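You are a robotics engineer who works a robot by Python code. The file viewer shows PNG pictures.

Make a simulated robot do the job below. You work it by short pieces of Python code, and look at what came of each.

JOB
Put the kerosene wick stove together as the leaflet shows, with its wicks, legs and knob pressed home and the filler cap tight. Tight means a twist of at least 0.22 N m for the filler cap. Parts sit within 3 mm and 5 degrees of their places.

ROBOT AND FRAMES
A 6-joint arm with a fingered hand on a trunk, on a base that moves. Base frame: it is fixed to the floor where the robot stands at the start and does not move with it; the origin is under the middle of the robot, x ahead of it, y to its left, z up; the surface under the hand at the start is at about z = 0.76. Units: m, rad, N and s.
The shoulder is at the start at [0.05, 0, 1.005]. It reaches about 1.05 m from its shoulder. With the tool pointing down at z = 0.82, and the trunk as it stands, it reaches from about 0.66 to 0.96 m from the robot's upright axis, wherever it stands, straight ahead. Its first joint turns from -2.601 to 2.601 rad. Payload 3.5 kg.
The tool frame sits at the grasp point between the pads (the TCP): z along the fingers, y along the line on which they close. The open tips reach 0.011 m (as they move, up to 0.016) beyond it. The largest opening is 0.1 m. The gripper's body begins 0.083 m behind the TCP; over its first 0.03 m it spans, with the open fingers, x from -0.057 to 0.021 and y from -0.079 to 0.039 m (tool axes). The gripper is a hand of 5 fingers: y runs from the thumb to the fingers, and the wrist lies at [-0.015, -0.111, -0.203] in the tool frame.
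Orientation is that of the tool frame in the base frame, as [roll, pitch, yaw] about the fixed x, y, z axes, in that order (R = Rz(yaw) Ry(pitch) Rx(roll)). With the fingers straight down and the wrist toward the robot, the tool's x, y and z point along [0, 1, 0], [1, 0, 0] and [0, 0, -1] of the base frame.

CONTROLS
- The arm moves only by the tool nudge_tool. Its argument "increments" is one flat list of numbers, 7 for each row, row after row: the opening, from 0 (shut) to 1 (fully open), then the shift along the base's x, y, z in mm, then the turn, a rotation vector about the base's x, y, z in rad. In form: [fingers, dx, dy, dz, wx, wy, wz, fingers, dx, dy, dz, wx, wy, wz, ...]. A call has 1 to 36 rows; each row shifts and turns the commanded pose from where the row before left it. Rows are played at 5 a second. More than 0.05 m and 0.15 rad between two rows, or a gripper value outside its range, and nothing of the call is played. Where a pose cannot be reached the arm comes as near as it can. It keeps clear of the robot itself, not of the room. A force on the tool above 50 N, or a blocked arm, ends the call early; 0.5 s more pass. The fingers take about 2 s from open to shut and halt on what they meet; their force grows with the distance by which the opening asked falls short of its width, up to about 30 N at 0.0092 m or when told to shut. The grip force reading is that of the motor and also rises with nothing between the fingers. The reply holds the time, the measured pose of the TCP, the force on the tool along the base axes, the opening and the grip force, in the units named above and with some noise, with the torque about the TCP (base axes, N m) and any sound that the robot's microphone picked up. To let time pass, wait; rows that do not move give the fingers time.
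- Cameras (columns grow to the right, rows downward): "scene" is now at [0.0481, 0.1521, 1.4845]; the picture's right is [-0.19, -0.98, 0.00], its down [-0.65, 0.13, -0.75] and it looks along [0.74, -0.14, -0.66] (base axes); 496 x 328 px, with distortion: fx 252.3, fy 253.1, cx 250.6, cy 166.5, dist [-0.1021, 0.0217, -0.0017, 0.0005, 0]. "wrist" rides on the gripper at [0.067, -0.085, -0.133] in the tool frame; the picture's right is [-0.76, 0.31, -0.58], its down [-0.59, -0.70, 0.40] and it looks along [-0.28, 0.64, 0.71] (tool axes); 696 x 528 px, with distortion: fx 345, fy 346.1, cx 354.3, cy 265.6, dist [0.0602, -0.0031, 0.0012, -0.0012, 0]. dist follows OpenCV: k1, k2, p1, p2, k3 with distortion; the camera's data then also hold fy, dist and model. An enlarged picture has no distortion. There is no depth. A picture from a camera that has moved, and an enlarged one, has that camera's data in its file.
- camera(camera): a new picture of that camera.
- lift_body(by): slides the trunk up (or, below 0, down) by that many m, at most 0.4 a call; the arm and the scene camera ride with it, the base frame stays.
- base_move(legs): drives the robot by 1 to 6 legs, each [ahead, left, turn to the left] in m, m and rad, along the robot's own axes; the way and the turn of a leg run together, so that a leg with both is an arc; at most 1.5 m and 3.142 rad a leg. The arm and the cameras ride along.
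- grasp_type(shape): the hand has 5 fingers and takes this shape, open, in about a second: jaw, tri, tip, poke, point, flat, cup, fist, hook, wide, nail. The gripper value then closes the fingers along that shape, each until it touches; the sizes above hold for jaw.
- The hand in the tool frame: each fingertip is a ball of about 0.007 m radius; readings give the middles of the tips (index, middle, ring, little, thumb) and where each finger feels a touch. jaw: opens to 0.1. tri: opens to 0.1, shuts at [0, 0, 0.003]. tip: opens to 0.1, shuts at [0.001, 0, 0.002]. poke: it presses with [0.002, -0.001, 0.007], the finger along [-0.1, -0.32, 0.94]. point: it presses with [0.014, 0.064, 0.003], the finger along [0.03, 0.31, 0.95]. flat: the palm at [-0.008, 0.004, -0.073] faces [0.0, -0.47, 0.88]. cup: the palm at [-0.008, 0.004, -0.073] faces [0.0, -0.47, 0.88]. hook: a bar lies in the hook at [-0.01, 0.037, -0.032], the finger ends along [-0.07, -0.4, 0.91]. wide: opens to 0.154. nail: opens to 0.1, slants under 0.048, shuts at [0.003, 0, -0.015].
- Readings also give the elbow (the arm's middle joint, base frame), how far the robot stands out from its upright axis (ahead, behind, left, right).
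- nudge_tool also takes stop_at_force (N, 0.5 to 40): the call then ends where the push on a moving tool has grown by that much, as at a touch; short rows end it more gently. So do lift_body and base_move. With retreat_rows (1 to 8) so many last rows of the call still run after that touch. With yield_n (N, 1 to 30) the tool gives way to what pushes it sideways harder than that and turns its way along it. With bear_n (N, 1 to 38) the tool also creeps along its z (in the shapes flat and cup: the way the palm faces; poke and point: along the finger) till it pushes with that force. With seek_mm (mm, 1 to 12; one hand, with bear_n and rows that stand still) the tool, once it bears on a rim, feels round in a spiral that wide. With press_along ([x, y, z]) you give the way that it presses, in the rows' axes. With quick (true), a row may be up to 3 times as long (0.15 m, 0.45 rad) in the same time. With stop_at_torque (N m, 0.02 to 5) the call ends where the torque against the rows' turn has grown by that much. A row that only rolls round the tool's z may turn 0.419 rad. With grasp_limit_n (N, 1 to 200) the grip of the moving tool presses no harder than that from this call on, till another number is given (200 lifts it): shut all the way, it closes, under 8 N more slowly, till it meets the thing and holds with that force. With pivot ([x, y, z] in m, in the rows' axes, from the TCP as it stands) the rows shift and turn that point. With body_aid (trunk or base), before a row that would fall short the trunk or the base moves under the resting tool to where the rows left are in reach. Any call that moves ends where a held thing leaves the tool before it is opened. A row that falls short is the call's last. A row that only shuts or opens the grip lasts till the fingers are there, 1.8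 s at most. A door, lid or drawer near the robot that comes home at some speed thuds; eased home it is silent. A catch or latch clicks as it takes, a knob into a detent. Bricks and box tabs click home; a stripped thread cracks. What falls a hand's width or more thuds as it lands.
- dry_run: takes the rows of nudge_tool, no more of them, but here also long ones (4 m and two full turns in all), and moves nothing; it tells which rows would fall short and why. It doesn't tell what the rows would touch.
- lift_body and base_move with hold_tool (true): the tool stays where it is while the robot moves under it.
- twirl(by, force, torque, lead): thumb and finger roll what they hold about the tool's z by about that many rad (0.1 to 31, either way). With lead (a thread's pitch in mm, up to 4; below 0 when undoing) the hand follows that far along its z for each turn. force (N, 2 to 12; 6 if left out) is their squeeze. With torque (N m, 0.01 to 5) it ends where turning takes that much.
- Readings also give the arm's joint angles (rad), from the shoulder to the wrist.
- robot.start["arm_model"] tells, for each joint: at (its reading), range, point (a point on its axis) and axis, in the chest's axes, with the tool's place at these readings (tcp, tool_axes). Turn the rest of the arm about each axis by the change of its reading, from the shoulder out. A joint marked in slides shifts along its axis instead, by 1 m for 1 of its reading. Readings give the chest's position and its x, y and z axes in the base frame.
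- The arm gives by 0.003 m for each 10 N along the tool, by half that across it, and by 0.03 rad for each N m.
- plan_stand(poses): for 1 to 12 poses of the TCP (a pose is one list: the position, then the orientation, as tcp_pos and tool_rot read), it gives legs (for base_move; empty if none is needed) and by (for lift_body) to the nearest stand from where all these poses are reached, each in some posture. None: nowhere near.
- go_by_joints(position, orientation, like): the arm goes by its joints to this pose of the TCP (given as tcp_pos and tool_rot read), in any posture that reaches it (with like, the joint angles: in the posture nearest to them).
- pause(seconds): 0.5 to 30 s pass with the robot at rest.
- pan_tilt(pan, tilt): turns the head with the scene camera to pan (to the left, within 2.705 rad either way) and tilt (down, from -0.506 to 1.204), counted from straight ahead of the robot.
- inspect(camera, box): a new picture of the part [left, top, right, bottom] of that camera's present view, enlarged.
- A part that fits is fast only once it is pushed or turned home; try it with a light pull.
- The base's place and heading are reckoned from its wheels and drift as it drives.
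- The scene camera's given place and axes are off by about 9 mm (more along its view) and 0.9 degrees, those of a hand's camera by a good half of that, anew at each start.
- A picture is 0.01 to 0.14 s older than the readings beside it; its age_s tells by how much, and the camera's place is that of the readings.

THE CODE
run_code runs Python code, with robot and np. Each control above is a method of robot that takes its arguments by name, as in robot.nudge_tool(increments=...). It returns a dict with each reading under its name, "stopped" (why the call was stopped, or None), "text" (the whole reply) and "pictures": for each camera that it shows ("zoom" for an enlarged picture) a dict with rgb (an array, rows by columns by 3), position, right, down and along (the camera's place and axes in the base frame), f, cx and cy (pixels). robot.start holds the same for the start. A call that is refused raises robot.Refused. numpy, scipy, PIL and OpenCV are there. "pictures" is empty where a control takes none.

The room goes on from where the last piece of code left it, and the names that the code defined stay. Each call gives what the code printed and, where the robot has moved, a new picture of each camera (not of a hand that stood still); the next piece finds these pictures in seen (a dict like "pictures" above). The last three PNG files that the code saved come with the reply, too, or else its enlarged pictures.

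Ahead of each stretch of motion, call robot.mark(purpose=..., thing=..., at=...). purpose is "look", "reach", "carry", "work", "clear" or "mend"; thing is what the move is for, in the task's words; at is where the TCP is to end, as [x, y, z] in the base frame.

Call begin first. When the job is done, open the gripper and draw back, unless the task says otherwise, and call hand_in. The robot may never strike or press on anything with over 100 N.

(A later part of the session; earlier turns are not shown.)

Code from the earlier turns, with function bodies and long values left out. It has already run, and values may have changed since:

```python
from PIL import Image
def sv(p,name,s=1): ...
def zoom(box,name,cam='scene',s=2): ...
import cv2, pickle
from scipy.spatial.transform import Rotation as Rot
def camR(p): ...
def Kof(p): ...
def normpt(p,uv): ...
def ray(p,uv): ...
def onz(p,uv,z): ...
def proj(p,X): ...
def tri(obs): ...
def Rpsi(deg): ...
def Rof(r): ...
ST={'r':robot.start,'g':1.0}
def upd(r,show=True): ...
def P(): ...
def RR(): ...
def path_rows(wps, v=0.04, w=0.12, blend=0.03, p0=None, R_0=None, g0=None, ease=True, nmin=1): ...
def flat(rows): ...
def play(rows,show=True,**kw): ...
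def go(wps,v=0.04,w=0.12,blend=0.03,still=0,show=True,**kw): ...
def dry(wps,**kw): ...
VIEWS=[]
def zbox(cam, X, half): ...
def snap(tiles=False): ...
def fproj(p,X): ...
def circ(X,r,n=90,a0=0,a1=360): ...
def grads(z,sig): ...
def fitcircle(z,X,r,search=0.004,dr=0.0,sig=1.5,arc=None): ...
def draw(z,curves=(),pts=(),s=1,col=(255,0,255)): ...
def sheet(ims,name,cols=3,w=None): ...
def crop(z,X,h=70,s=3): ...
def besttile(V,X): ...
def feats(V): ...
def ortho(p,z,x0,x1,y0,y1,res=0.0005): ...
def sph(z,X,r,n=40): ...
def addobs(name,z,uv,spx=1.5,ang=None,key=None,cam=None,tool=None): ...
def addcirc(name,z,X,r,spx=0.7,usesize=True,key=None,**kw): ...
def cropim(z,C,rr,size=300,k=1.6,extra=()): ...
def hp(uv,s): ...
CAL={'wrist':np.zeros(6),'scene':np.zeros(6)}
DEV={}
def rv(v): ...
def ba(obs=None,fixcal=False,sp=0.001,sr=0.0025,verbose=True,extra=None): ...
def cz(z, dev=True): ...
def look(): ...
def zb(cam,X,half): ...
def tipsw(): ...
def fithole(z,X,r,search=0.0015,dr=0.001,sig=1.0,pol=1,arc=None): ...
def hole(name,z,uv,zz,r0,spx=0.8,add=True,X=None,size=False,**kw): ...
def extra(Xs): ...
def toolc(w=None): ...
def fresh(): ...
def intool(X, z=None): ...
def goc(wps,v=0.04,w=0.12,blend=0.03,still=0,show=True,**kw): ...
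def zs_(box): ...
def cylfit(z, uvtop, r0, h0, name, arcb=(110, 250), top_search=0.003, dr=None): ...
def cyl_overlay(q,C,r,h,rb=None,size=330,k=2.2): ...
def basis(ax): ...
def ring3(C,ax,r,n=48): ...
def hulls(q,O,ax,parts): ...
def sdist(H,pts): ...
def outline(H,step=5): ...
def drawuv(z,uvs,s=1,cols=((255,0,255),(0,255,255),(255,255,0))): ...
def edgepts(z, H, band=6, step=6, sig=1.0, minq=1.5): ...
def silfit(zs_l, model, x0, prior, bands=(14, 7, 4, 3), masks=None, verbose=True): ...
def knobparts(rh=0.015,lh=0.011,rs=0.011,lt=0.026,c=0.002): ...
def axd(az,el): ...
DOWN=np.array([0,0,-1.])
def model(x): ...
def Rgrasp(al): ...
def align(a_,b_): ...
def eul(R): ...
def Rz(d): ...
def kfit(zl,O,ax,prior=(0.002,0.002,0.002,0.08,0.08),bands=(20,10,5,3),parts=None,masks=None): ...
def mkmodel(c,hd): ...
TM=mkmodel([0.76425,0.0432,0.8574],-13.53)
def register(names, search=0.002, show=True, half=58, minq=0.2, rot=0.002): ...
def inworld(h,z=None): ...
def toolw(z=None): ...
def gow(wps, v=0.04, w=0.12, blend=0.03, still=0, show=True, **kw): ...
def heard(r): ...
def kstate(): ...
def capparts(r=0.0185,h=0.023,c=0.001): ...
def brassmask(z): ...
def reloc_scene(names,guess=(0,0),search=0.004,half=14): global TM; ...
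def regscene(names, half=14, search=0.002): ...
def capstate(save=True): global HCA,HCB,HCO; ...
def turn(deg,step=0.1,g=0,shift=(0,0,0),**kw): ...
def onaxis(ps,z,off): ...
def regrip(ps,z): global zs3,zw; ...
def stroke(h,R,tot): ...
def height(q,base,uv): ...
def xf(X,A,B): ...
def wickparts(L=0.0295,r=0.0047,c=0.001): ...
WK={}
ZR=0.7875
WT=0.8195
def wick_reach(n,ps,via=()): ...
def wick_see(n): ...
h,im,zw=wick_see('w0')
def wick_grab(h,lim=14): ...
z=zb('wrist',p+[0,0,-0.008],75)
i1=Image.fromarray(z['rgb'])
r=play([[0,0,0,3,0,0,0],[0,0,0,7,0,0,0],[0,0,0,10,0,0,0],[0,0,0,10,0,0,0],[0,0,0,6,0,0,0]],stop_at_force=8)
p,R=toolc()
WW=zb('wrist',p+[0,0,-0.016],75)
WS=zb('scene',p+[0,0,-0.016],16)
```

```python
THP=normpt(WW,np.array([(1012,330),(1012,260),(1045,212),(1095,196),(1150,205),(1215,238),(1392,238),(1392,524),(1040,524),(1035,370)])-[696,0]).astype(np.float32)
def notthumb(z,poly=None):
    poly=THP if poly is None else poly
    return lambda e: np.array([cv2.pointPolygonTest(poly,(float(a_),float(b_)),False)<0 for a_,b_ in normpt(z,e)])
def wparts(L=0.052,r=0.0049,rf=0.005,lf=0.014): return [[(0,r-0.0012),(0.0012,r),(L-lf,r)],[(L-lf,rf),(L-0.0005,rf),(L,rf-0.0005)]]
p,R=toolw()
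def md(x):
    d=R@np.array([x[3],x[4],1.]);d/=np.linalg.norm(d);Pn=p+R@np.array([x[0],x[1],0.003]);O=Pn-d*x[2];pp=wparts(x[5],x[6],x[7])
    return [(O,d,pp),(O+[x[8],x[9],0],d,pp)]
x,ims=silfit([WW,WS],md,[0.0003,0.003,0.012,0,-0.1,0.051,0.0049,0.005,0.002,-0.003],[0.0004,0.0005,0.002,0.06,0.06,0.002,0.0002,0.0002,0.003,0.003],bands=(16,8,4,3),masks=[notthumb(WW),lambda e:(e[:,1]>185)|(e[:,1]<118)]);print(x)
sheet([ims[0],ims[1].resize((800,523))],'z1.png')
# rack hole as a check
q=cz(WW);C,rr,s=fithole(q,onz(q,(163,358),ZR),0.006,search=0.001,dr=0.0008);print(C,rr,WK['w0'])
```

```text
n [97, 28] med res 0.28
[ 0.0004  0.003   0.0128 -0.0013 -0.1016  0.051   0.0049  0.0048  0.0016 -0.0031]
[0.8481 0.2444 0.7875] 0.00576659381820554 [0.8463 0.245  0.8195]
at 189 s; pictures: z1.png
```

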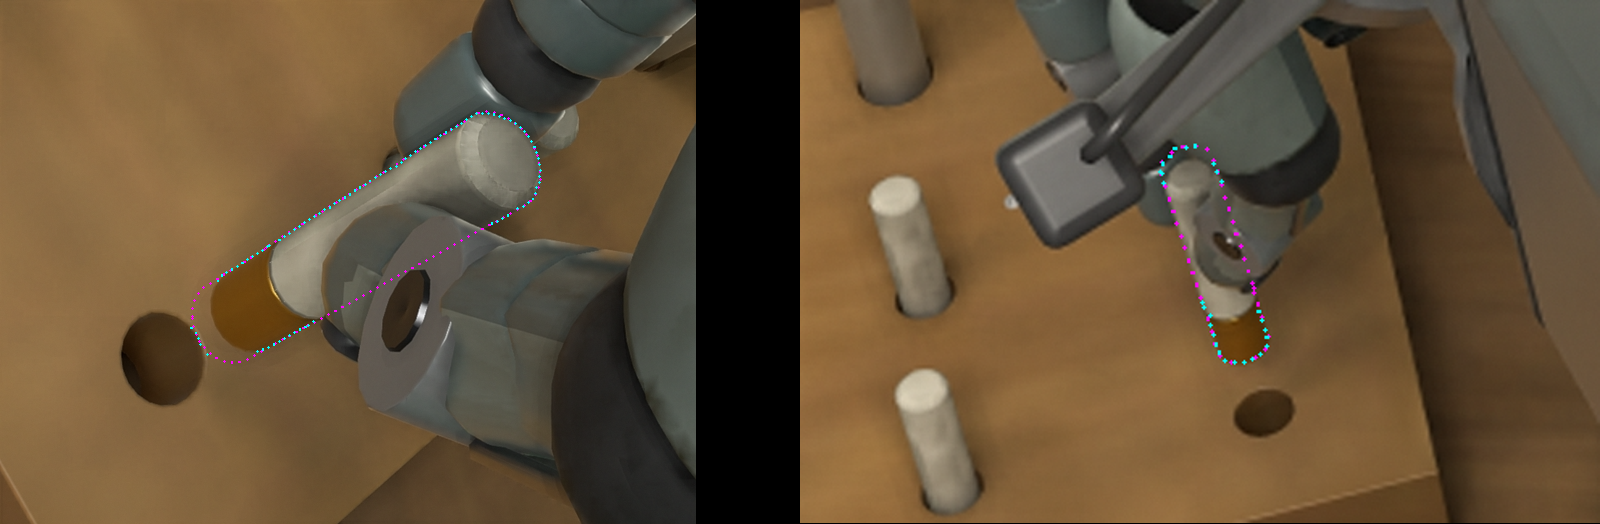

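```python
x,ims=silfit([WW],lambda x:md(np.r_[x,0,0])[0],[0.0003,0.003,0.0128,0,-0.11,0.0465,0.0049,0.0049],[0.0003,0.0003,0.002,0.06,0.06,0.002,0.0001,0.0001],bands=(12,8,4,3),masks=[notthumb(WW)]);print(x)
def wick_inhand(x):
    d=np.array([x[3],x[4],1.]);d/=np.linalg.norm(d);O=np.array([x[0],x[1],0.003])-d*x[2];return O,d,O+d*x[5]
WX=x.copy();HO,HA,HB=wick_inhand(x);print(HO,HA,HB)
ZTUBE=0.8587
def Rfor(ps,HA): R=Rpsi(ps);return align(R@HA,DOWN)@R
RW=Rfor(106.5,HA);T=np.r_[TM['t2'][:2],ZTUBE]
t=T+[0,0,0.014]-RW@HB
r=goc([([0.838,0.225,0.90],45,0),([0.80,0.05,0.925],Rfor(98,HA),0),(t,RW,0)],w=0.135,still=1);print(r['fingertips'][0],r['fingertips'][4],r.get('touch'))
V=look();p,R=toolc();WW=zb('wrist',p+[0,0,-0.022],85);WS=zb('scene',p+[0,0,-0.025],16)
sheet([Image.fromarray(WW['rgb']),Image.fromarray(WS['rgb']).resize((800,523),Image.LANCZOS)],'z1.png')
```

```text
n [109] med res 0.27
[ 0.0004  0.003   0.013  -0.0166 -0.0768  0.0484  0.0049  0.0049]
[ 0.0006  0.004  -0.0099] [-0.0166 -0.0765  0.9969] [-0.0002  0.0003  0.0383]
t 192.4 p [0.7944 0.0062 0.9108] tilt/psi [  1.26  -4.39 106.61] F [-0.1, 0.3, -0.1] T [-0.02, 0.02, 0.01] gap 0.0052 gf 14.1 STOP: None
   cam-based [0.7951 0.0059 0.9103] [  1.17  -4.32 106.58] err mm [-1.6 -1.  -0.6]
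[0.0012, 0.0124, 0.003] [0.0007, -0.0067, 0.0031] [[0.0003, 0.0092, 0.0028], None, None, None, [0.0009, -0.0006, 0.0035]]
view 46 cam in tool [  65.2  -85.3 -132.5]
at 192 s; pictures: scene, wrist, z1.png
```

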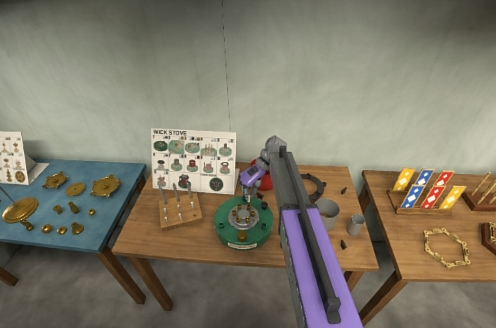

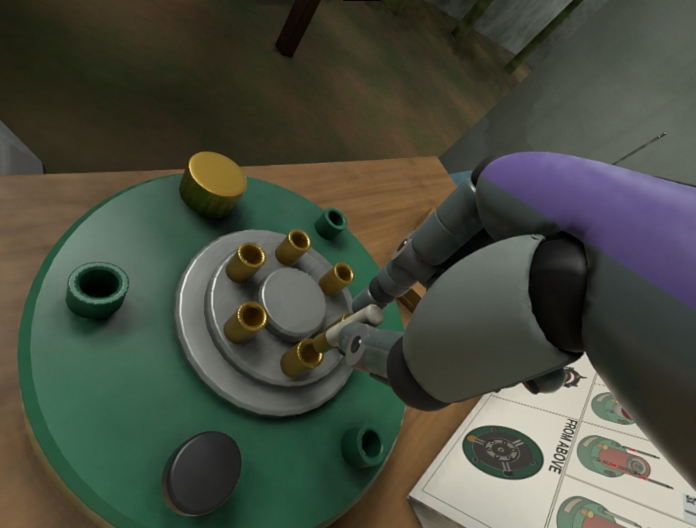

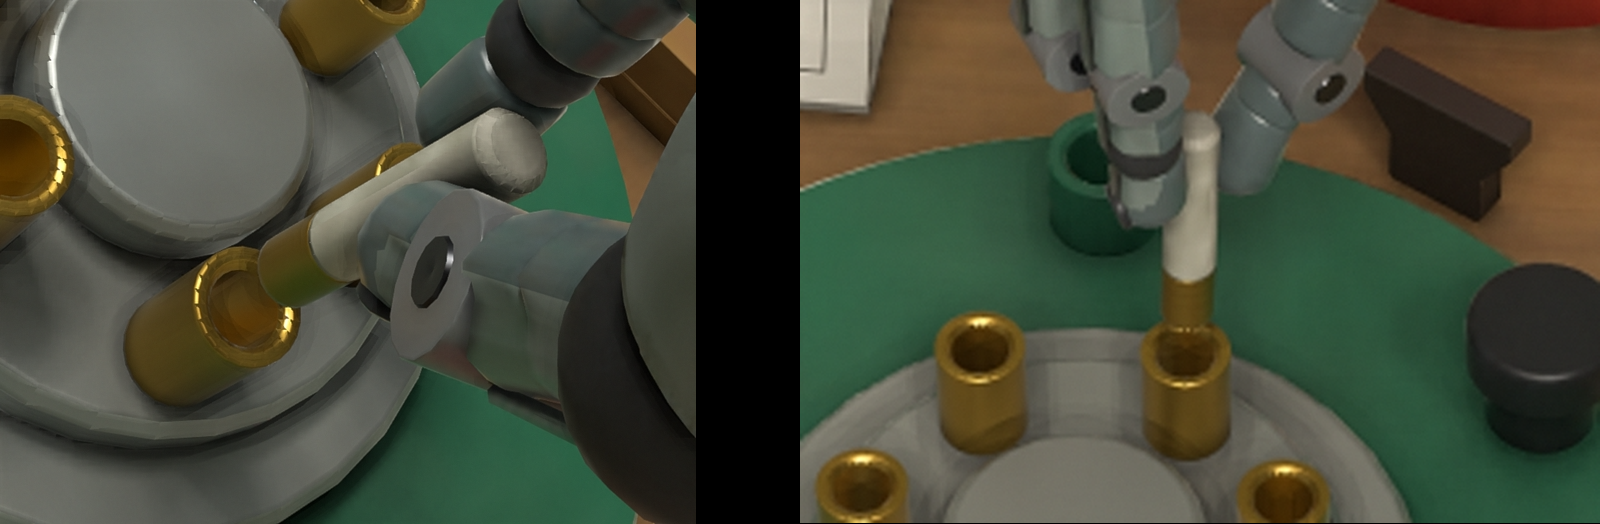

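```python
SDEV={}
def cz(z,dev=True):
    cam=z.get('cam') or ('scene' if z['position'][2]>1.3 else 'wrist'); c=CAL[cam];R0_=camR(z);R=R0_@rv(c[3:]);p=np.array(z['position'])+R0_@c[:3]
    if dev and cam=='wrist' and z.get('pose') in DEV: d=DEV[z['pose']];R=rv(d[3:])@R;p=p+d[:3]
    if dev and cam=='scene' and z.get('pose') in SDEV: p=p+SDEV[z['pose']]
    q=dict(z);q.update(position=p,right=R[:,0],down=R[:,1],along=R[:,2],raw=z);return q
def regs(names):
    k=len(VIEWS)-1;SDEV.pop(k,None);ds=regscene(names);SDEV[k]=-np.median(ds,0);print('scene reg',(SDEV[k]*1e3).round(2),'spread',(ds.std(0)*1e3).round(2),len(ds))
ims=register(['t0','t3','t4','t5','sockL','sockR','sockF'],search=0.004,minq=0.15,rot=0.006);sheet(ims,'z2.png',7)
regs(['t0','t1','t3','t4','t5'])
p,R=toolw()
def wmodel(x,p,R):
    O,d,B=wick_inhand(x);return (p+R@O,R@d,wparts(x[5],x[6],x[7]))
x,ims=silfit([WW,WS],lambda x:wmodel(x,p,R),WX,[0.001,0.001,0.002,0.06,0.06,0.002,0.0002,0.0002],bands=(12,8,4,3),masks=[notthumb(WW),lambda e:(e[:,1]>140)|(e[:,0]>245)]);print(x)
HO,HA,HB=wick_inhand(x);print('tip-tube',(p+R@HB-T)*1e3,'axis',R@HA)
sheet([ims[0],ims[1].resize((800,523))],'z1.png')
```

```text
reg 46 [-0.27 -1.33 -1.21  3.1  -3.39 -3.38] [('t0', np.float64(0.21)), ('t3', np.float64(0.17)), ('t4', np.float64(0.16)), ('t5', np.float64(0.21)), ('sockL', np.float64(0.4)), ('sockR', np.float64(0.38)), ('sockF', np.float64(0.35))] res mm [-0.11  0.03 -0.08 -0.1   0.05 -0.07 -0.05 -0.05  0.04 -0.06  0.13  0.14  0.    0.14]
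scene reg [-0.01 -0.2  -0.  ] spread [0.05 0.17 0.  ] 5
n [93, 37] med res 0.25
[-0.      0.0039  0.0123 -0.0044 -0.0462  0.0485  0.0049  0.0049]
tip-tube [-1.7424 -0.2558 11.8898] axis [-0.0202  0.0266 -0.9994]
at 192 s; pictures: z2.png, z1.png
```

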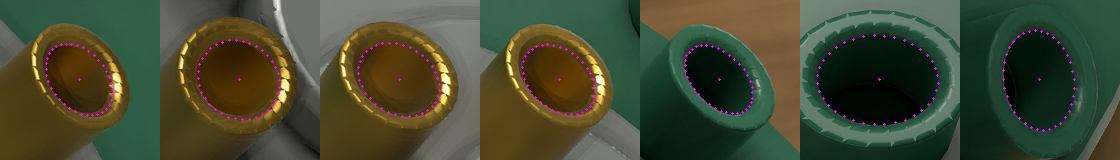

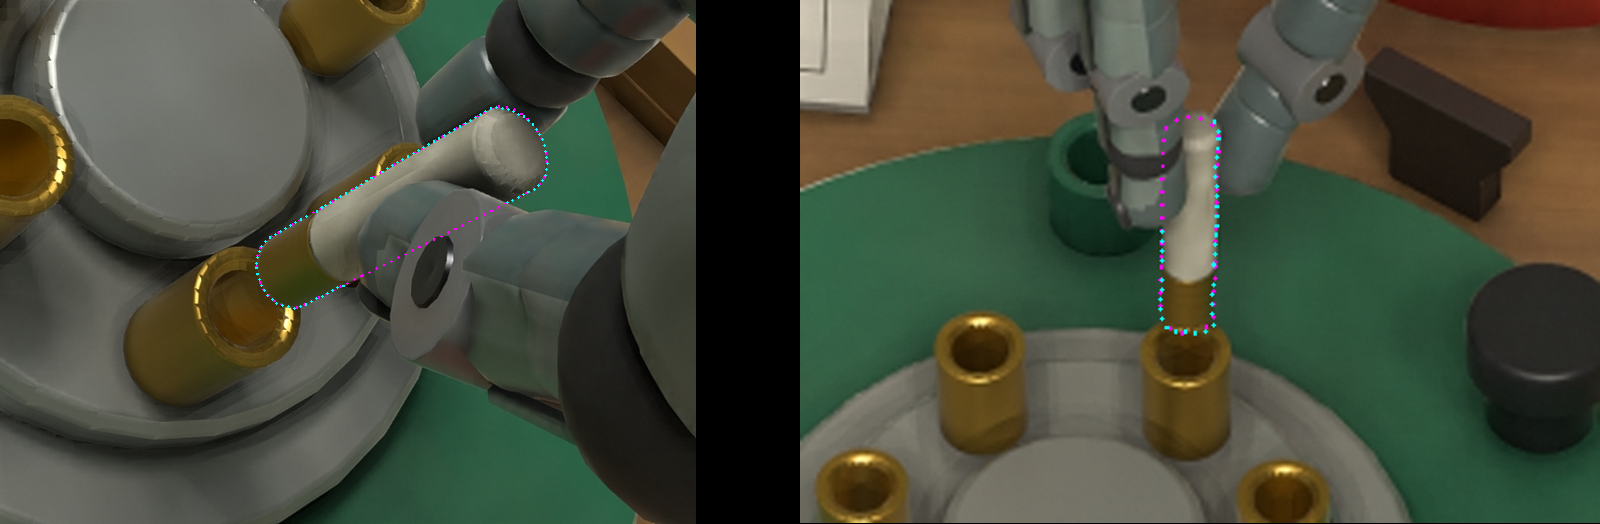

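```python
WX=x.copy()
def wick_measure(T,regw,regsn,save=True,prior=(0.0005,0.0005,0.001,0.04,0.04,0.0003,0.00002,0.00002),scene=True):
    global WX,HO,HA,HB,WW,WS
    V=look();register(regw,search=0.004,minq=0.14,rot=0.005)
    p,R=toolw();WW=zb('wrist',p+[0,0,-0.02],80);zl=[WW];mk=[notthumb(WW)]
    if scene:
        regs(regsn);WS=zb('scene',p+[0,0,-0.022],16);qs=cz(WS)
        # the scene picture counts only below the fingertips and above the tube's rim
        v0=fproj(qs,p+[0,0,-0.012])[0][1]+14;v1=fproj(qs,T)[0][1]-24
        zl.append(WS);mk.append(lambda e:(e[:,1]>v0)&(e[:,1]<v1))
    x,ims=silfit(zl,lambda x:wmodel(x,p,R),WX,prior,bands=(10,5,3),masks=mk);WX=x.copy()
    HO,HA,HB=wick_inhand(x);off=(p+R@HB-T);print(x,'\ntip-tube',off*1e3,'axis',R@HA)
    if save: sheet([ims[0]]+[i.resize((800,523)) for i in ims[1:]],'z1.png')
    return off,R@HA
RW=align(R@HA,DOWN)@R
r=gow([(T+[0,0,0.0035]-RW@HB,RW,0)],v=0.004,still=1)
off,ax=wick_measure(T,['t0','t3','t4','t5','sockL','sockR','sockF'],['t0','t1','t3','t4','t5'])
```

```text
t 193.9 p [0.7971 0.009  0.9009] tilt/psi [  0.63  -2.61 106.62] F [0.2, 0.1, 0.8] T [0.0, -0.01, 0.03] gap 0.0052 gf 14.0 STOP: None
view 47 cam in tool [  66.6  -85.8 -134.3]
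reg 47 [-0.22 -0.58 -1.4   2.86 -3.89 -4.06] [('t0', np.float64(0.22)), ('t3', np.float64(0.16)), ('t4', np.float64(0.15)), ('t5', np.float64(0.21)), ('sockL', np.float64(0.39)), ('sockR', np.float64(0.37)), ('sockF', np.float64(0.34))] res mm [ 0.25  0.14 -0.15 -0.18 -0.02 -0.09 -0.08 -0.04 -0.04 -0.03  0.12  0.17 -0.04  0.05]
scene reg [ 0.02 -0.19 -0.  ] spread [0.07 0.15 0.  ] 5
n [98, 13] med res 0.21
[ 0.      0.0038  0.0123 -0.005  -0.0457  0.0485  0.0049  0.0049] 
tip-tube [0.606  1.4832 3.5727] axis [-0.0004  0.0016 -1.    ]
at 194 s; pictures: scene, wrist, z1.png
```

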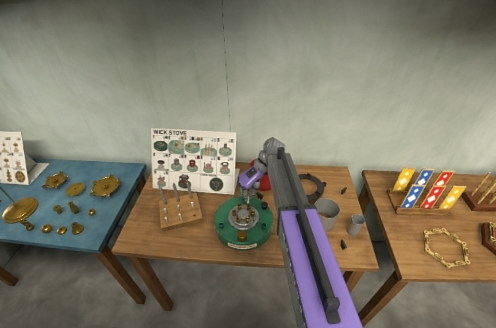

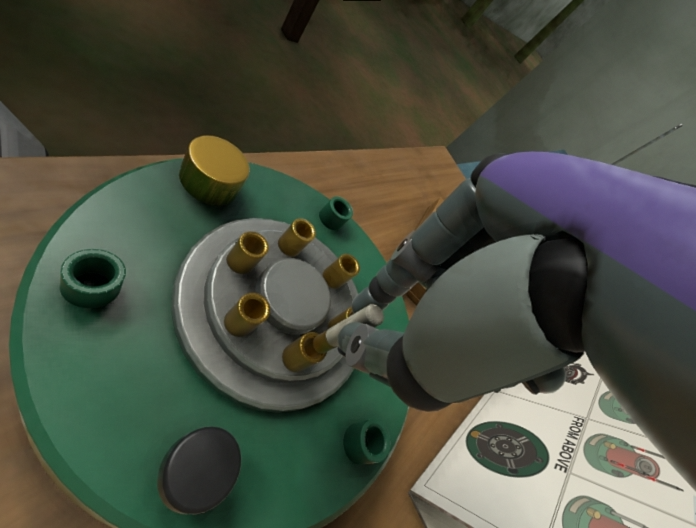

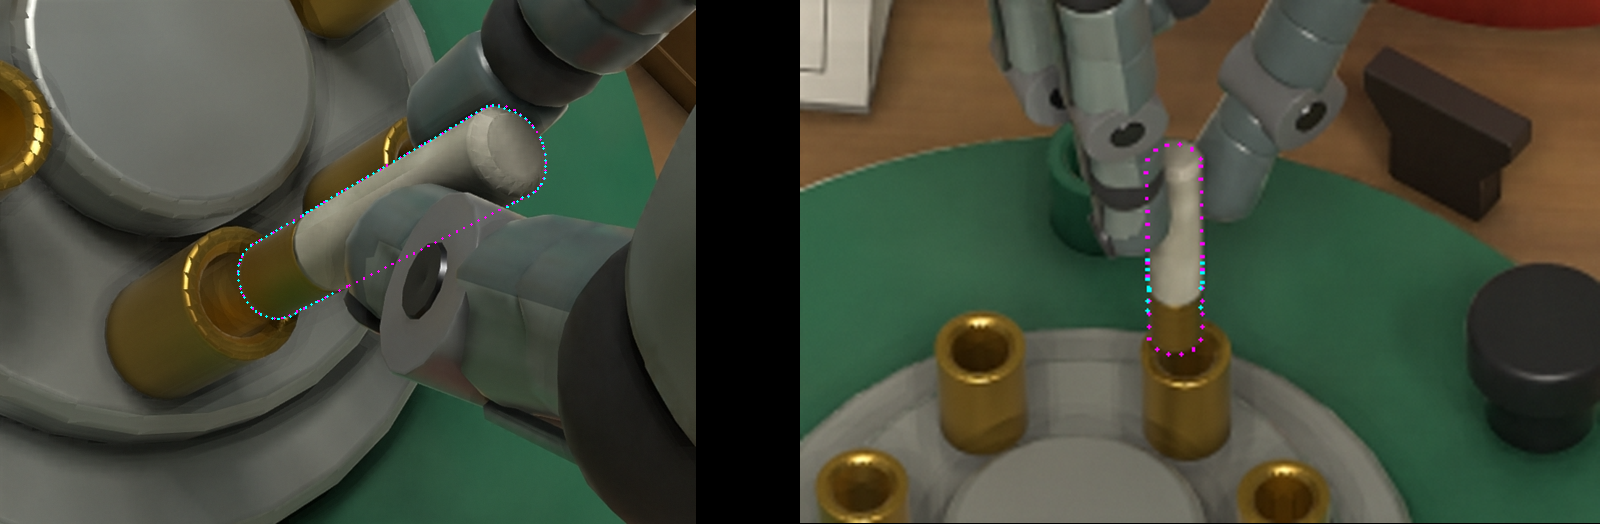

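```python
print(ST['r']['joint angles'])
r=play([[0,-0.6,-1.45,-1.5,0,0,0],[0,0,0,0,0,0,0]]);print(r['joint angles'])
off,ax=wick_measure(T,['t0','t3','t4','t5','sockL','sockR','sockF'],['t0','t1','t3','t4','t5'])
```

```text
[0.115, 1.452, 0.0, 0.243, 0.628, -1.744, -1.969]
t 194.5 p [0.7964 0.0078 0.9008] tilt/psi [  0.63  -2.61 106.62] F [0.2, 0.7, -0.2] T [-0.02, 0.01, -0.01] gap 0.0052 gf 13.8 STOP: None
[0.119, 1.45, 0.0, 0.243, 0.628, -1.744, -1.972]
view 48 cam in tool [  66.7  -85.8 -133.3]
reg 48 [-0.44 -1.44 -1.94  5.36 -3.92 -2.66] [('t0', np.float64(0.22)), ('t3', np.float64(0.16)), ('t4', np.float64(0.15)), ('t5', np.float64(0.21)), ('sockL', np.float64(0.39)), ('sockR', np.float64(0.37)), ('sockF', np.float64(0.34))] res mm [ 0.29  0.16 -0.09 -0.18 -0.23 -0.06 -0.03 -0.05 -0.03 -0.06  0.16  0.15 -0.04  0.05]
scene reg [ 0.05 -0.19 -0.  ] spread [0.06 0.16 0.  ] 5
n [97, 11] med res 0.2
[-0.      0.0039  0.0122 -0.0045 -0.0467  0.0485  0.005   0.0049] 
tip-tube [-0.113  -0.5032  1.9251] axis [ 0.0007  0.0011 -1.    ]
at 195 s; pictures: scene, wrist, z1.png
```

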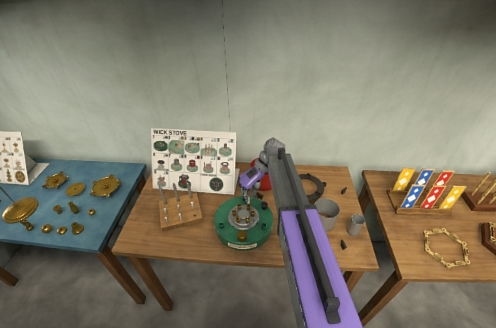

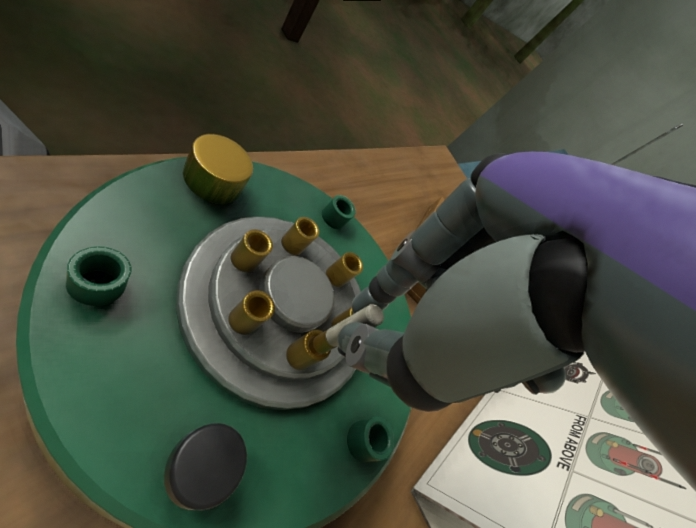

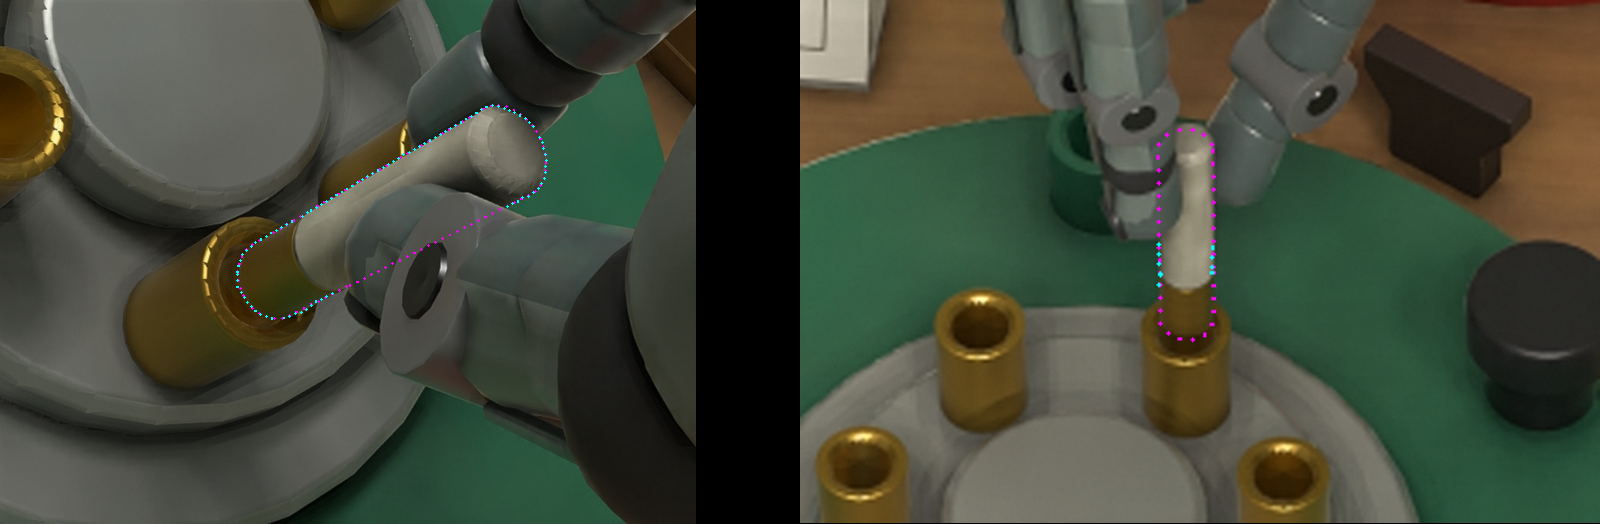

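```python
robot.mark(purpose='work',thing='wick',at=[0.7964,0.0078,0.88])
r=play([[0,0,0,-1.5,0,0,0]]*3+[[0,0,0,-2.5,0,0,0]]*9,stop_at_force=4);print(heard(r),r.get('touch'))
V=look();register(['t0','t3','t4','t5','sockL','sockR','sockF'],search=0.004,minq=0.14,rot=0.005);p,R=toolw();print('tip-tube',(p+R@HB-T)*1e3)
WW=zb('wrist',p+[0,0,-0.02],80);WS=zb('scene',p+[0,0,-0.022],16)
sheet([drawuv(cz(WW),[outline(hulls(cz(WW),*wmodel(WX,p,R)),8)]),Image.fromarray(WS['rgb']).resize((800,523),Image.LANCZOS)],'z1.png')
```

```text
t 197.7 p [0.797  0.0063 0.8775] tilt/psi [  0.63  -2.61 106.62] F [-0.8, 1.9, 1.4] T [-0.02, 0.01, 0.0] gap 0.0063 gf 14.0 STOP: stopped in row 12: the force on the tool changed by as much as was asked; the commanded pose now lies on the row's line, as far along as the tool got
['heard: snap'] [[-0.0005, 0.0099, 0.0036], None, None, None, [0.001, -0.0005, 0.0019]]
view 49 cam in tool [  66.4  -84.  -132.4]
reg 49 [-0.13 -1.7  -1.46  3.24 -1.82 -3.48] [('t0', np.float64(0.22)), ('t3', np.float64(0.16)), ('t4', np.float64(0.16)), ('t5', np.float64(0.21)), ('sockL', np.float64(0.37)), ('sockR', np.float64(0.37)), ('sockF', np.float64(0.33))] res mm [ 0.15  0.14 -0.04 -0.18 -0.05 -0.03 -0.11 -0.02  0.01 -0.07  0.09  0.12 -0.04  0.06]
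tip-tube [ -0.1623  -0.6475 -21.963 ]
at 198 s; pictures: scene, wrist, z1.png
```

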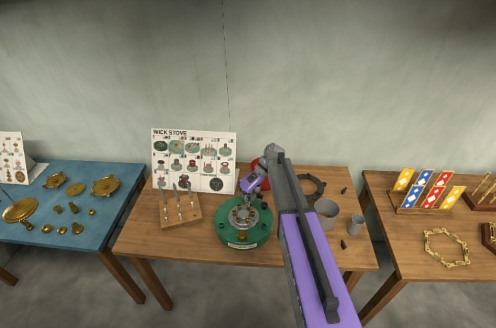

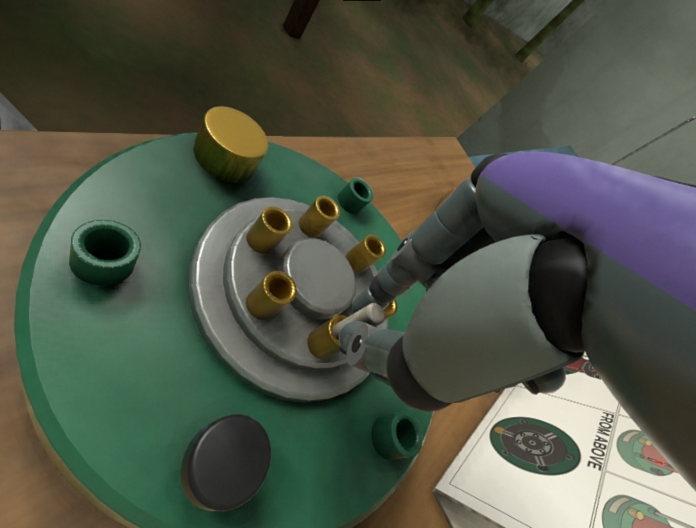

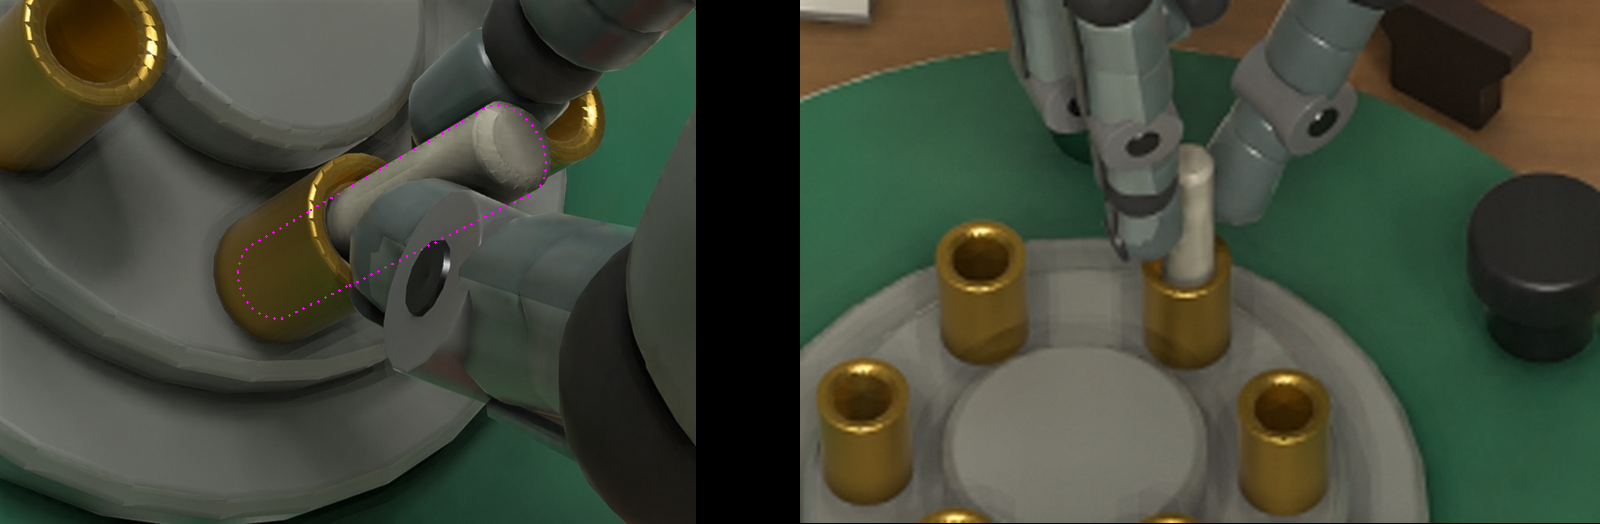

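```python
r=play([[0,0,0,1.0,0,0,0]]*3+[[0,0,0,0,0,0,0]]*2);print(heard(r),r.get('mean force'))
V=look();register(['t0','t3','t4','t5','sockL','sockR','sockF'],search=0.004,minq=0.14,rot=0.005);p,R=toolw();print('tip-tube (if no slip)',(p+R@HB-T)*1e3)
WS=zb('scene',p+[0,0,-0.022],16);sv(WS,'z1.png')
```

```text
t 198.7 p [0.7966 0.0072 0.8776] tilt/psi [  0.57  -2.55 106.68] F [-1.5, 2.5, -4.5] T [-0.01, -0.03, -0.02] gap 0.0064 gf 13.8 STOP: None
[] [-1.75, 1.67, -4.11]
view 50 cam in tool [  66.8  -87.1 -133.6]
reg 50 [ 0.38  0.56 -1.79  2.77 -1.74 -2.08] [('t0', np.float64(0.23)), ('t3', np.float64(0.16)), ('t4', np.float64(0.16)), ('t5', np.float64(0.22)), ('sockL', np.float64(0.37)), ('sockR', np.float64(0.37)), ('sockF', np.float64(0.33))] res mm [ 0.15  0.13 -0.04 -0.18 -0.01 -0.05 -0.1  -0.01 -0.02 -0.06  0.08  0.13 -0.05  0.05]
tip-tube (if no slip) [  0.3559  -0.6221 -21.2359]
at 199 s; pictures: scene, wrist, z1.png
```

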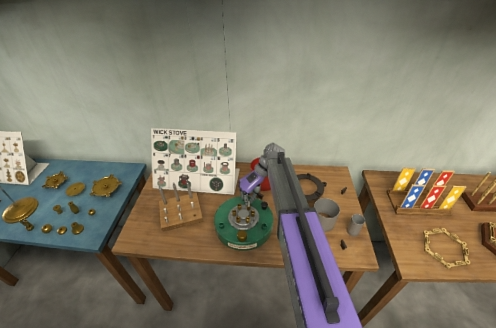

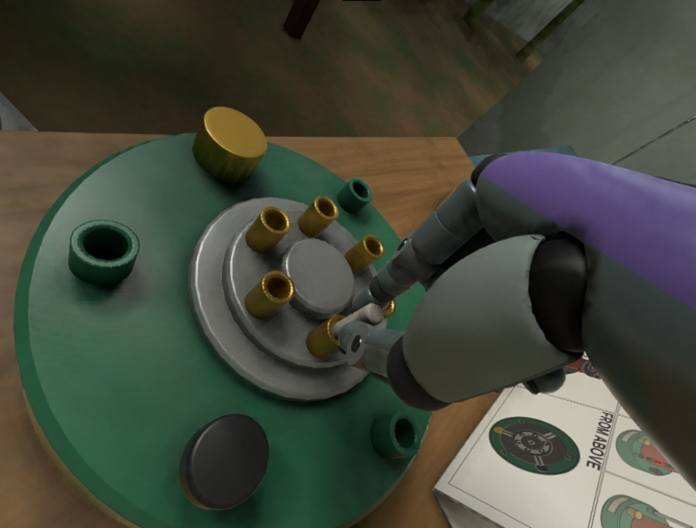

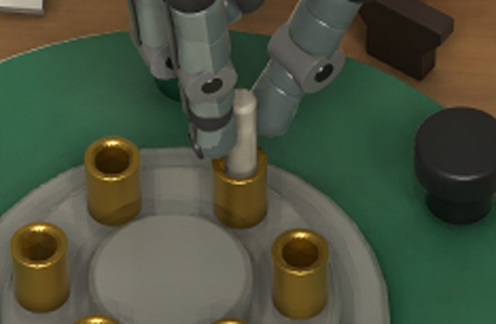

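```python
WT=0.8208
for n in WK: WK[n]=np.r_[WK[n][:2],WT]
PIN=np.array([0.0003,0.003,0.003])
def wick_reach(n,ps,via=()):
    W=WK[n];R=Rpsi(ps);t=W+[0,0,-0.0100]-R@PIN
    robot.mark(purpose='reach',thing='wick',at=[float(v) for v in t])
    return goc(list(via)+[(t+[0,0,0.05],ps,0.27),(t+[0,0,0.022],ps,0.27),(t,ps,0.27)],v=0.04,w=0.135,blend=0.02,still=1)
def wick_grab(h,lim=14):
    p,R=toolc();d=R@np.r_[h[:2]-PIN[:2],0]*1e3
    rows=[[0.27,d[0],d[1],0,0,0,0]] if abs(h[0]-PIN[0])>0.0008 or abs(h[1]-PIN[1])>0.0012 else []
    r=play(rows+[[0,0,0,0,0,0,0]]*3,grasp_limit_n=lim);print(r['fingertips'][0],r['fingertips'][4],r.get('touch'),r.get('mean force'));return r
def release_wick():
    robot.mark(purpose='clear',thing='wick',at=[float(v) for v in P()+[0,0,0.04]])
    r=play([[0.2,0,0,-1,0,0,0]],show=False);r=play([[0.2,0,0,0,0,0,0]],show=False) if r['finger_gap']<0.015 else r
    print('gap',r['finger_gap'],r['ft_force'])
    p,R=fresh();return [(p+[0,0,0.03],R,0.2),(p+[0,0.03,0.05],95,0.25)]
via=release_wick()
r=wick_reach('w1',40,via=via+[([0.825,0.26,0.905],48,0.27)])
h,im,zw=wick_see('w1');im.save('z1.png')
z=zb('scene',TM['c']+[0,0,0.01],18);sv(z,'z2.png')
```

```text
gap 0.02 [0.0, 0.0, -0.2]
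t 203.5 p [0.838  0.3038 0.8146] tilt/psi [-0.34  0.09 40.12] F [0.4, -0.9, 0.6] T [0.0, 0.02, 0.0] gap 0.0295 gf 0.0 STOP: None
   cam-based [0.8377 0.3041 0.8139] [-0.25  0.08 40.14] err mm [-0.1  1.9  0.1]
view 51 cam in tool [  65.6  -85.1 -132.4]
n [112] med res 0.46
w1 [0.8392 0.3044 0.8215] in hand [-0.724   1.2754 -7.6283]
at 204 s; pictures: scene, wrist, z1.png, z2.png
```

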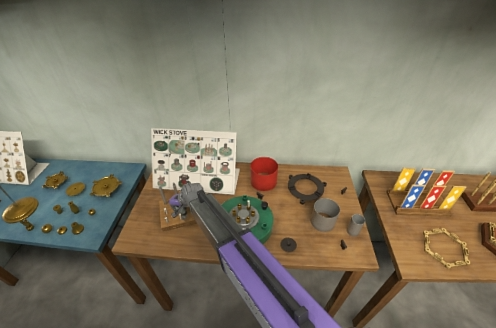

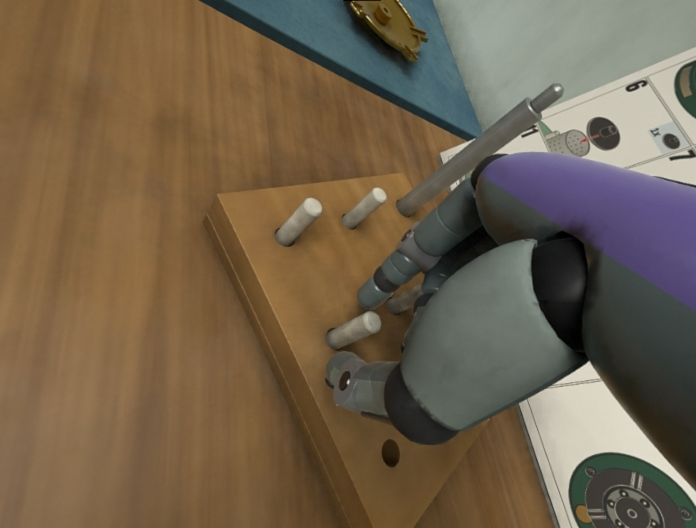

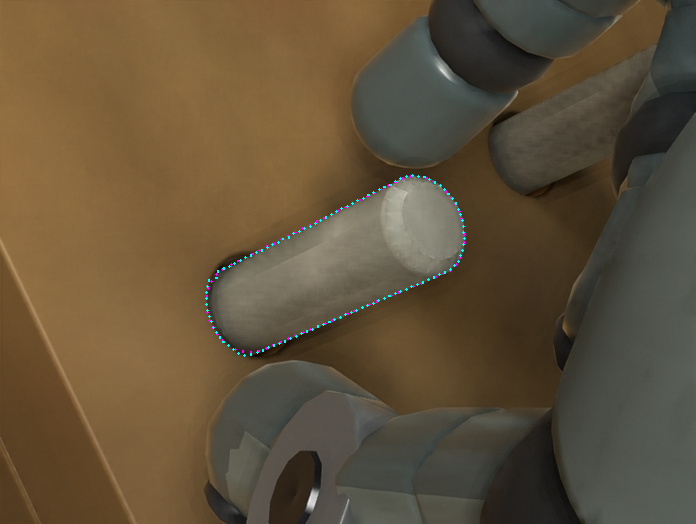

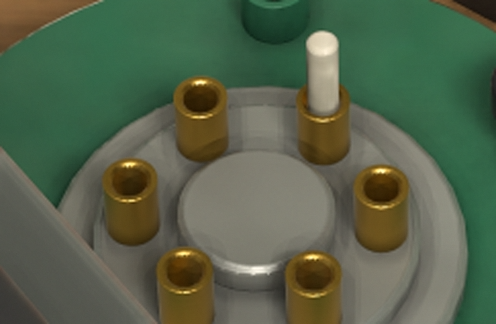

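```python
def wick_carry(tn,h,via=None):
    global WX,T,HO,HA,HB
    T=np.r_[TM[tn][:2],ZTUBE]
    WX=np.array([0.0002,0.0033,0.003-h[2],0,0,0.0485,0.0049,0.0049]);HO,HA,HB=wick_inhand(WX)
    robot.mark(purpose='carry',thing='wick',at=[float(T[0]),float(T[1]),0.88])
    p,R=fresh();RW=Rpsi(106.5);t=T+[0,0,0.010]-RW@HB
    rows=[[0,0,0,3,0,0,0],[0,0,0,8,0,0,0],[0,0,0,14,0,0,0]]
    via=[(p+[0,0,0.045],R,0),(np.r_[p[:2]+[-0.015,-0.03],0.905],rv([0,0,0.15])@R,0)] if via is None else via
    rows+=path_rows(via+[(t+[0.004,0.03,0.028],98,0),(t+[0,0,0.018],106.5,0),(t,106.5,0)],w=0.135,blend=0.02,p0=p+[0,0,0.025],R_0=R,g0=0)+[[0]*7]
    r=play(rows);print(r['fingertips'][0],r['fingertips'][4],r.get('touch'));return r
r=wick_grab(h)
if r.get('touch') and r['touch'][0] and r['touch'][4]:
    r=wick_carry('t1',h)
    if not r['stopped']: off,ax=wick_measure(T,['t0','t3','t4','t5','sockL','sockR','sockF'],['t0','t3','t4','t5'],prior=(0.0005,0.0008,0.0015,0.06,0.06,0.0003,0.00002,0.00002))
```

```text
t 206.0 p [0.8374 0.3031 0.8127] tilt/psi [-0.34  0.09 40.12] F [1.3, 0.9, 0.1] T [0.0, -0.05, -0.01] gap 0.0079 gf 14.0 STOP: None
[0.0, 0.0104, 0.0025] [0.0009, -0.0079, 0.0018] [[0.0008, 0.007, 0.0023], None, None, None, [0.0014, -0.0021, 0.0021]] [0.48, 0.12, 0.31]
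t 209.7 p [0.8049 0.0435 0.9098] tilt/psi [  0.57  -0.15 106.19] F [0.1, -0.5, -0.2] T [0.02, -0.01, 0.03] gap 0.0078 gf 14.4 STOP: None
[0.0, 0.0104, 0.0025] [0.0005, -0.0079, 0.0021] [[0.0013, 0.007, 0.0028], None, None, None, [0.0009, -0.0025, 0.0022]]
view 52 cam in tool [  64.7  -86.  -133.7]
reg 52 [-1.83 -1.96 -2.91  3.76 -5.89 -3.3 ] [('t0', np.float64(0.15)), ('t3', np.float64(0.15)), ('t5', np.float64(0.14)), ('sockL', np.float64(0.4)), ('sockR', np.float64(0.18)), ('sockF', np.float64(0.27))] res mm [ 0.22 -0.06 -0.09 -0.11 -0.26 -0.13  0.09  0.08  0.08  0.21 -0.09  0.03]
scene reg [-0.04 -0.22 -0.  ] spread [0.07 0.2  0.  ] 4
n [95, 17] med res 0.25
[ 0.0002  0.0026  0.011  -0.0111 -0.0276  0.0485  0.0049  0.0049] 
tip-tube [-0.2553 -3.9341  9.1061] axis [ 0.0132 -0.0189 -0.9997]
at 210 s; pictures: scene, wrist, z1.png
```

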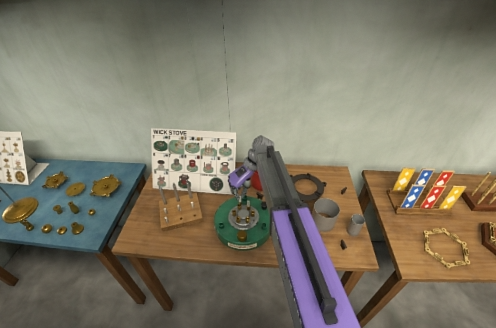

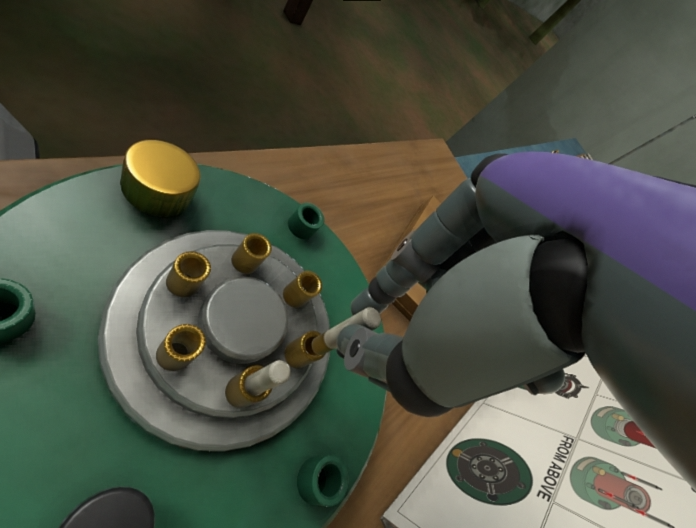

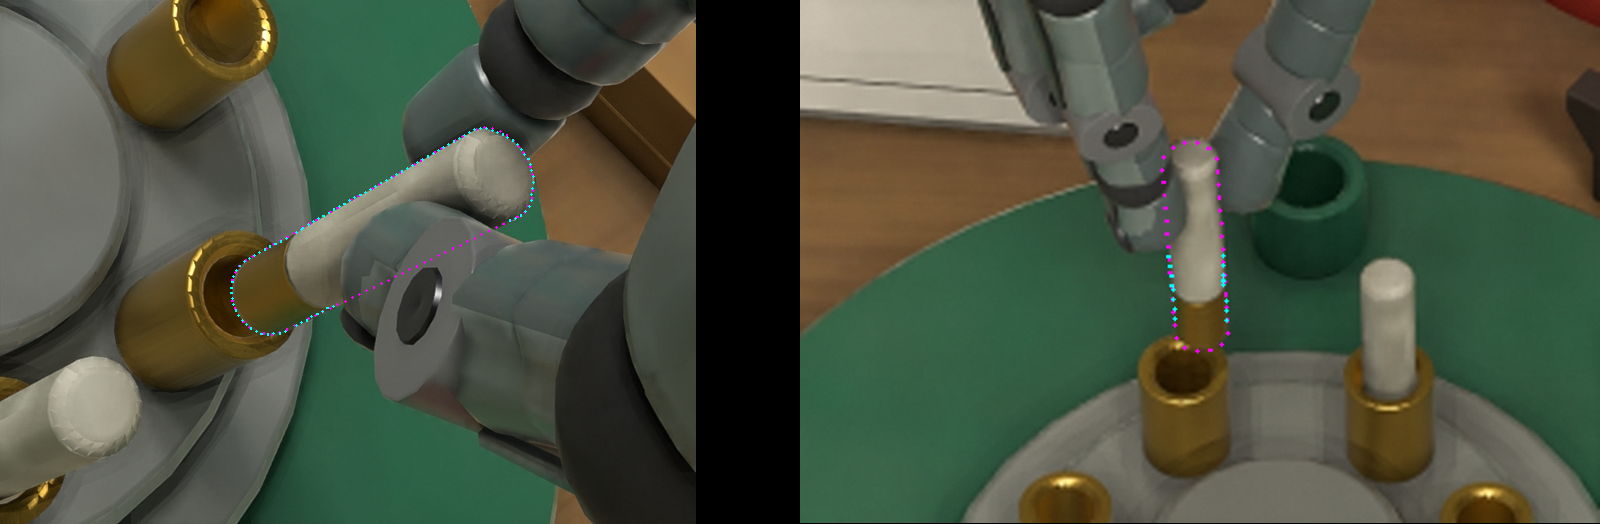

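```python
def servo(off,ax,T,meas,HBf,zs=(0.004,0.0025,0.0018,0.0015),tol=0.00055):
    for k,zh in enumerate(zs):
        e=np.linalg.norm(off[:2])
        if e<tol and np.hypot(*ax[:2])<0.025 and off[2]<0.0065: return off,True
        p,R=toolw();RW=align(ax,DOWN)@R if np.hypot(*ax[:2])>0.008 else R
        tip=T+np.r_[off[:2]*0,zh]
        d=(tip-RW@HBf())-p
        # the arm tends to run about half a millimetre past a short move
        for i in (0,1):
            d[i]=np.sign(d[i])*max(abs(d[i])-(0.0007 if i==1 else 0.0003),abs(d[i])*0.5)
        d[2]=min(d[2],0)
        n=max(1,int(np.ceil(np.linalg.norm(d)/0.004)));w=Rot.from_matrix(RW@R.T).as_rotvec()
        print('move',(d*1e3).round(2));play([[0,*(d*1e3/n),*(w/n)]]*n+[[0]*7],show=False)
        off,ax=meas()
    return off,np.linalg.norm(off[:2])<tol*1.3
def wick_insert(off):
    robot.mark(purpose='work',thing='wick',at=[float(v) for v in P()+[0,0,-0.022-off[2]]])
    n0=int(np.ceil((off[2]+0.002)/0.0015))
    z0=fresh()[0][2]
    r=play([[0,0,0,-1.5,0,0,0]]*n0+[[0,0,0,-2.5,0,0,0]]*10,stop_at_force=5);dz=(z0-fresh()[0][2]-off[2])*1e3
    print('depth',round(dz,1),heard(r),r.get('touch'));return r,dz
RW_=['t0','t3','t4','t5','sockL','sockR','sockF'];RS_=['t0','t3','t4','t5']
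off,ok=servo(off,ax,T,lambda:wick_measure(T,RW_,RS_),lambda:HB)
if ok: r,dz=wick_insert(off)
```

```text
move [ 0.49  2.47 -5.15]
view 53 cam in tool [  65.9  -84.5 -133.1]
reg 53 [-0.41 -1.99 -1.03  1.83 -3.92 -1.61] [('t0', np.float64(0.17)), ('t3', np.float64(0.15)), ('t5', np.float64(0.17)), ('sockL', np.float64(0.4)), ('sockF', np.float64(0.32))] res mm [ 0.04 -0.   -0.17  0.02 -0.03  0.03  0.09  0.05  0.04 -0.09]
scene reg [ 0.07 -0.18 -0.  ] spread [0.05 0.16 0.  ] 4
n [98, 15] med res 0.23
[ 0.0002  0.0024  0.011  -0.0132 -0.0237  0.0485  0.0049  0.0049] 
tip-tube [0.6328 0.1279 4.3514] axis [ 0.0028  0.0021 -1.    ]
move [-0.33 -0.06 -1.85]
view 54 cam in tool [  64.7  -85.9 -132.7]
reg 54 [-1.64 -1.86 -0.92  2.52 -1.2  -4.26] [('t0', np.float64(0.16)), ('t3', np.float64(0.14)), ('t5', np.float64(0.16)), ('sockL', np.float64(0.4)), ('sockF', np.float64(0.26))] res mm [ 0.1  -0.05 -0.13  0.02 -0.12  0.03  0.11  0.07  0.   -0.08]
scene reg [ 0.07 -0.21 -0.  ] spread [0.07 0.16 0.  ] 4
n [98, 13] med res 0.23
[ 0.0002  0.0024  0.011  -0.0136 -0.0235  0.0485  0.0049  0.0049] 
tip-tube [0.5067 0.8812 2.2187] axis [-0.0001  0.0028 -1.    ]
move [-0.25 -0.44 -0.42]
view 55 cam in tool [  64.7  -85.9 -132.6]
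reg 55 [-1.54 -1.77 -0.92  2.45 -0.87 -3.94] [('t0', np.float64(0.17)), ('t3', np.float64(0.15)), ('t5', np.float64(0.16)), ('sockL', np.float64(0.4)), ('sockF', np.float64(0.26))] res mm [ 0.02 -0.03 -0.13  0.03 -0.04  0.02  0.11  0.06  0.02 -0.07]
scene reg [ 0.01 -0.18 -0.  ] spread [0.08 0.16 0.  ] 4
n [96, 13] med res 0.24
[ 0.0002  0.0024  0.011  -0.0139 -0.023   0.0485  0.0049  0.0049] 
tip-tube [0.376  0.7874 2.0009] axis [-0.      0.0033 -1.    ]
move [-0.19 -0.39 -0.5 ]
view 56 cam in tool [  67.5  -86.  -131.1]
reg 56 [-0.06 -0.88 -0.08  3.92 -3.78 -2.31] [('t0', np.float64(0.18)), ('t3', np.float64(0.15)), ('t5', np.float64(0.17)), ('sockL', np.float64(0.39)), ('sockF', np.float64(0.32))] res mm [ 0.01 -0.   -0.09  0.03 -0.05 -0.01  0.1   0.04  0.03 -0.06]
scene reg [-0.01 -0.22 -0.  ] spread [0.07 0.18 0.  ] 4
n [97, 13] med res 0.23
[ 0.0003  0.0023  0.0111 -0.0138 -0.0228  0.0485  0.0049  0.0049] 
tip-tube [-0.1246 -0.6626  1.9107] axis [ 0.0039  0.0052 -1.    ]
t 215.3 p [0.8051 0.0478 0.8779] tilt/psi [  0.86  -1.47 106.46] F [-0.8, 0.9, 1.5] T [-0.04, -0.02, 0.0] gap 0.0073 gf 14.2 STOP: stopped in row 13: the force on the tool changed by as much as was asked; the commanded pose now lies on the row's line, as far along as the tool got
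depth 20.0 ['heard: snap'] [[0.0011, 0.0062, 0.0034], None, None, None, [0.0009, -0.0021, 0.0021]]
at 215 s; pictures: scene, wrist, z1.png
```

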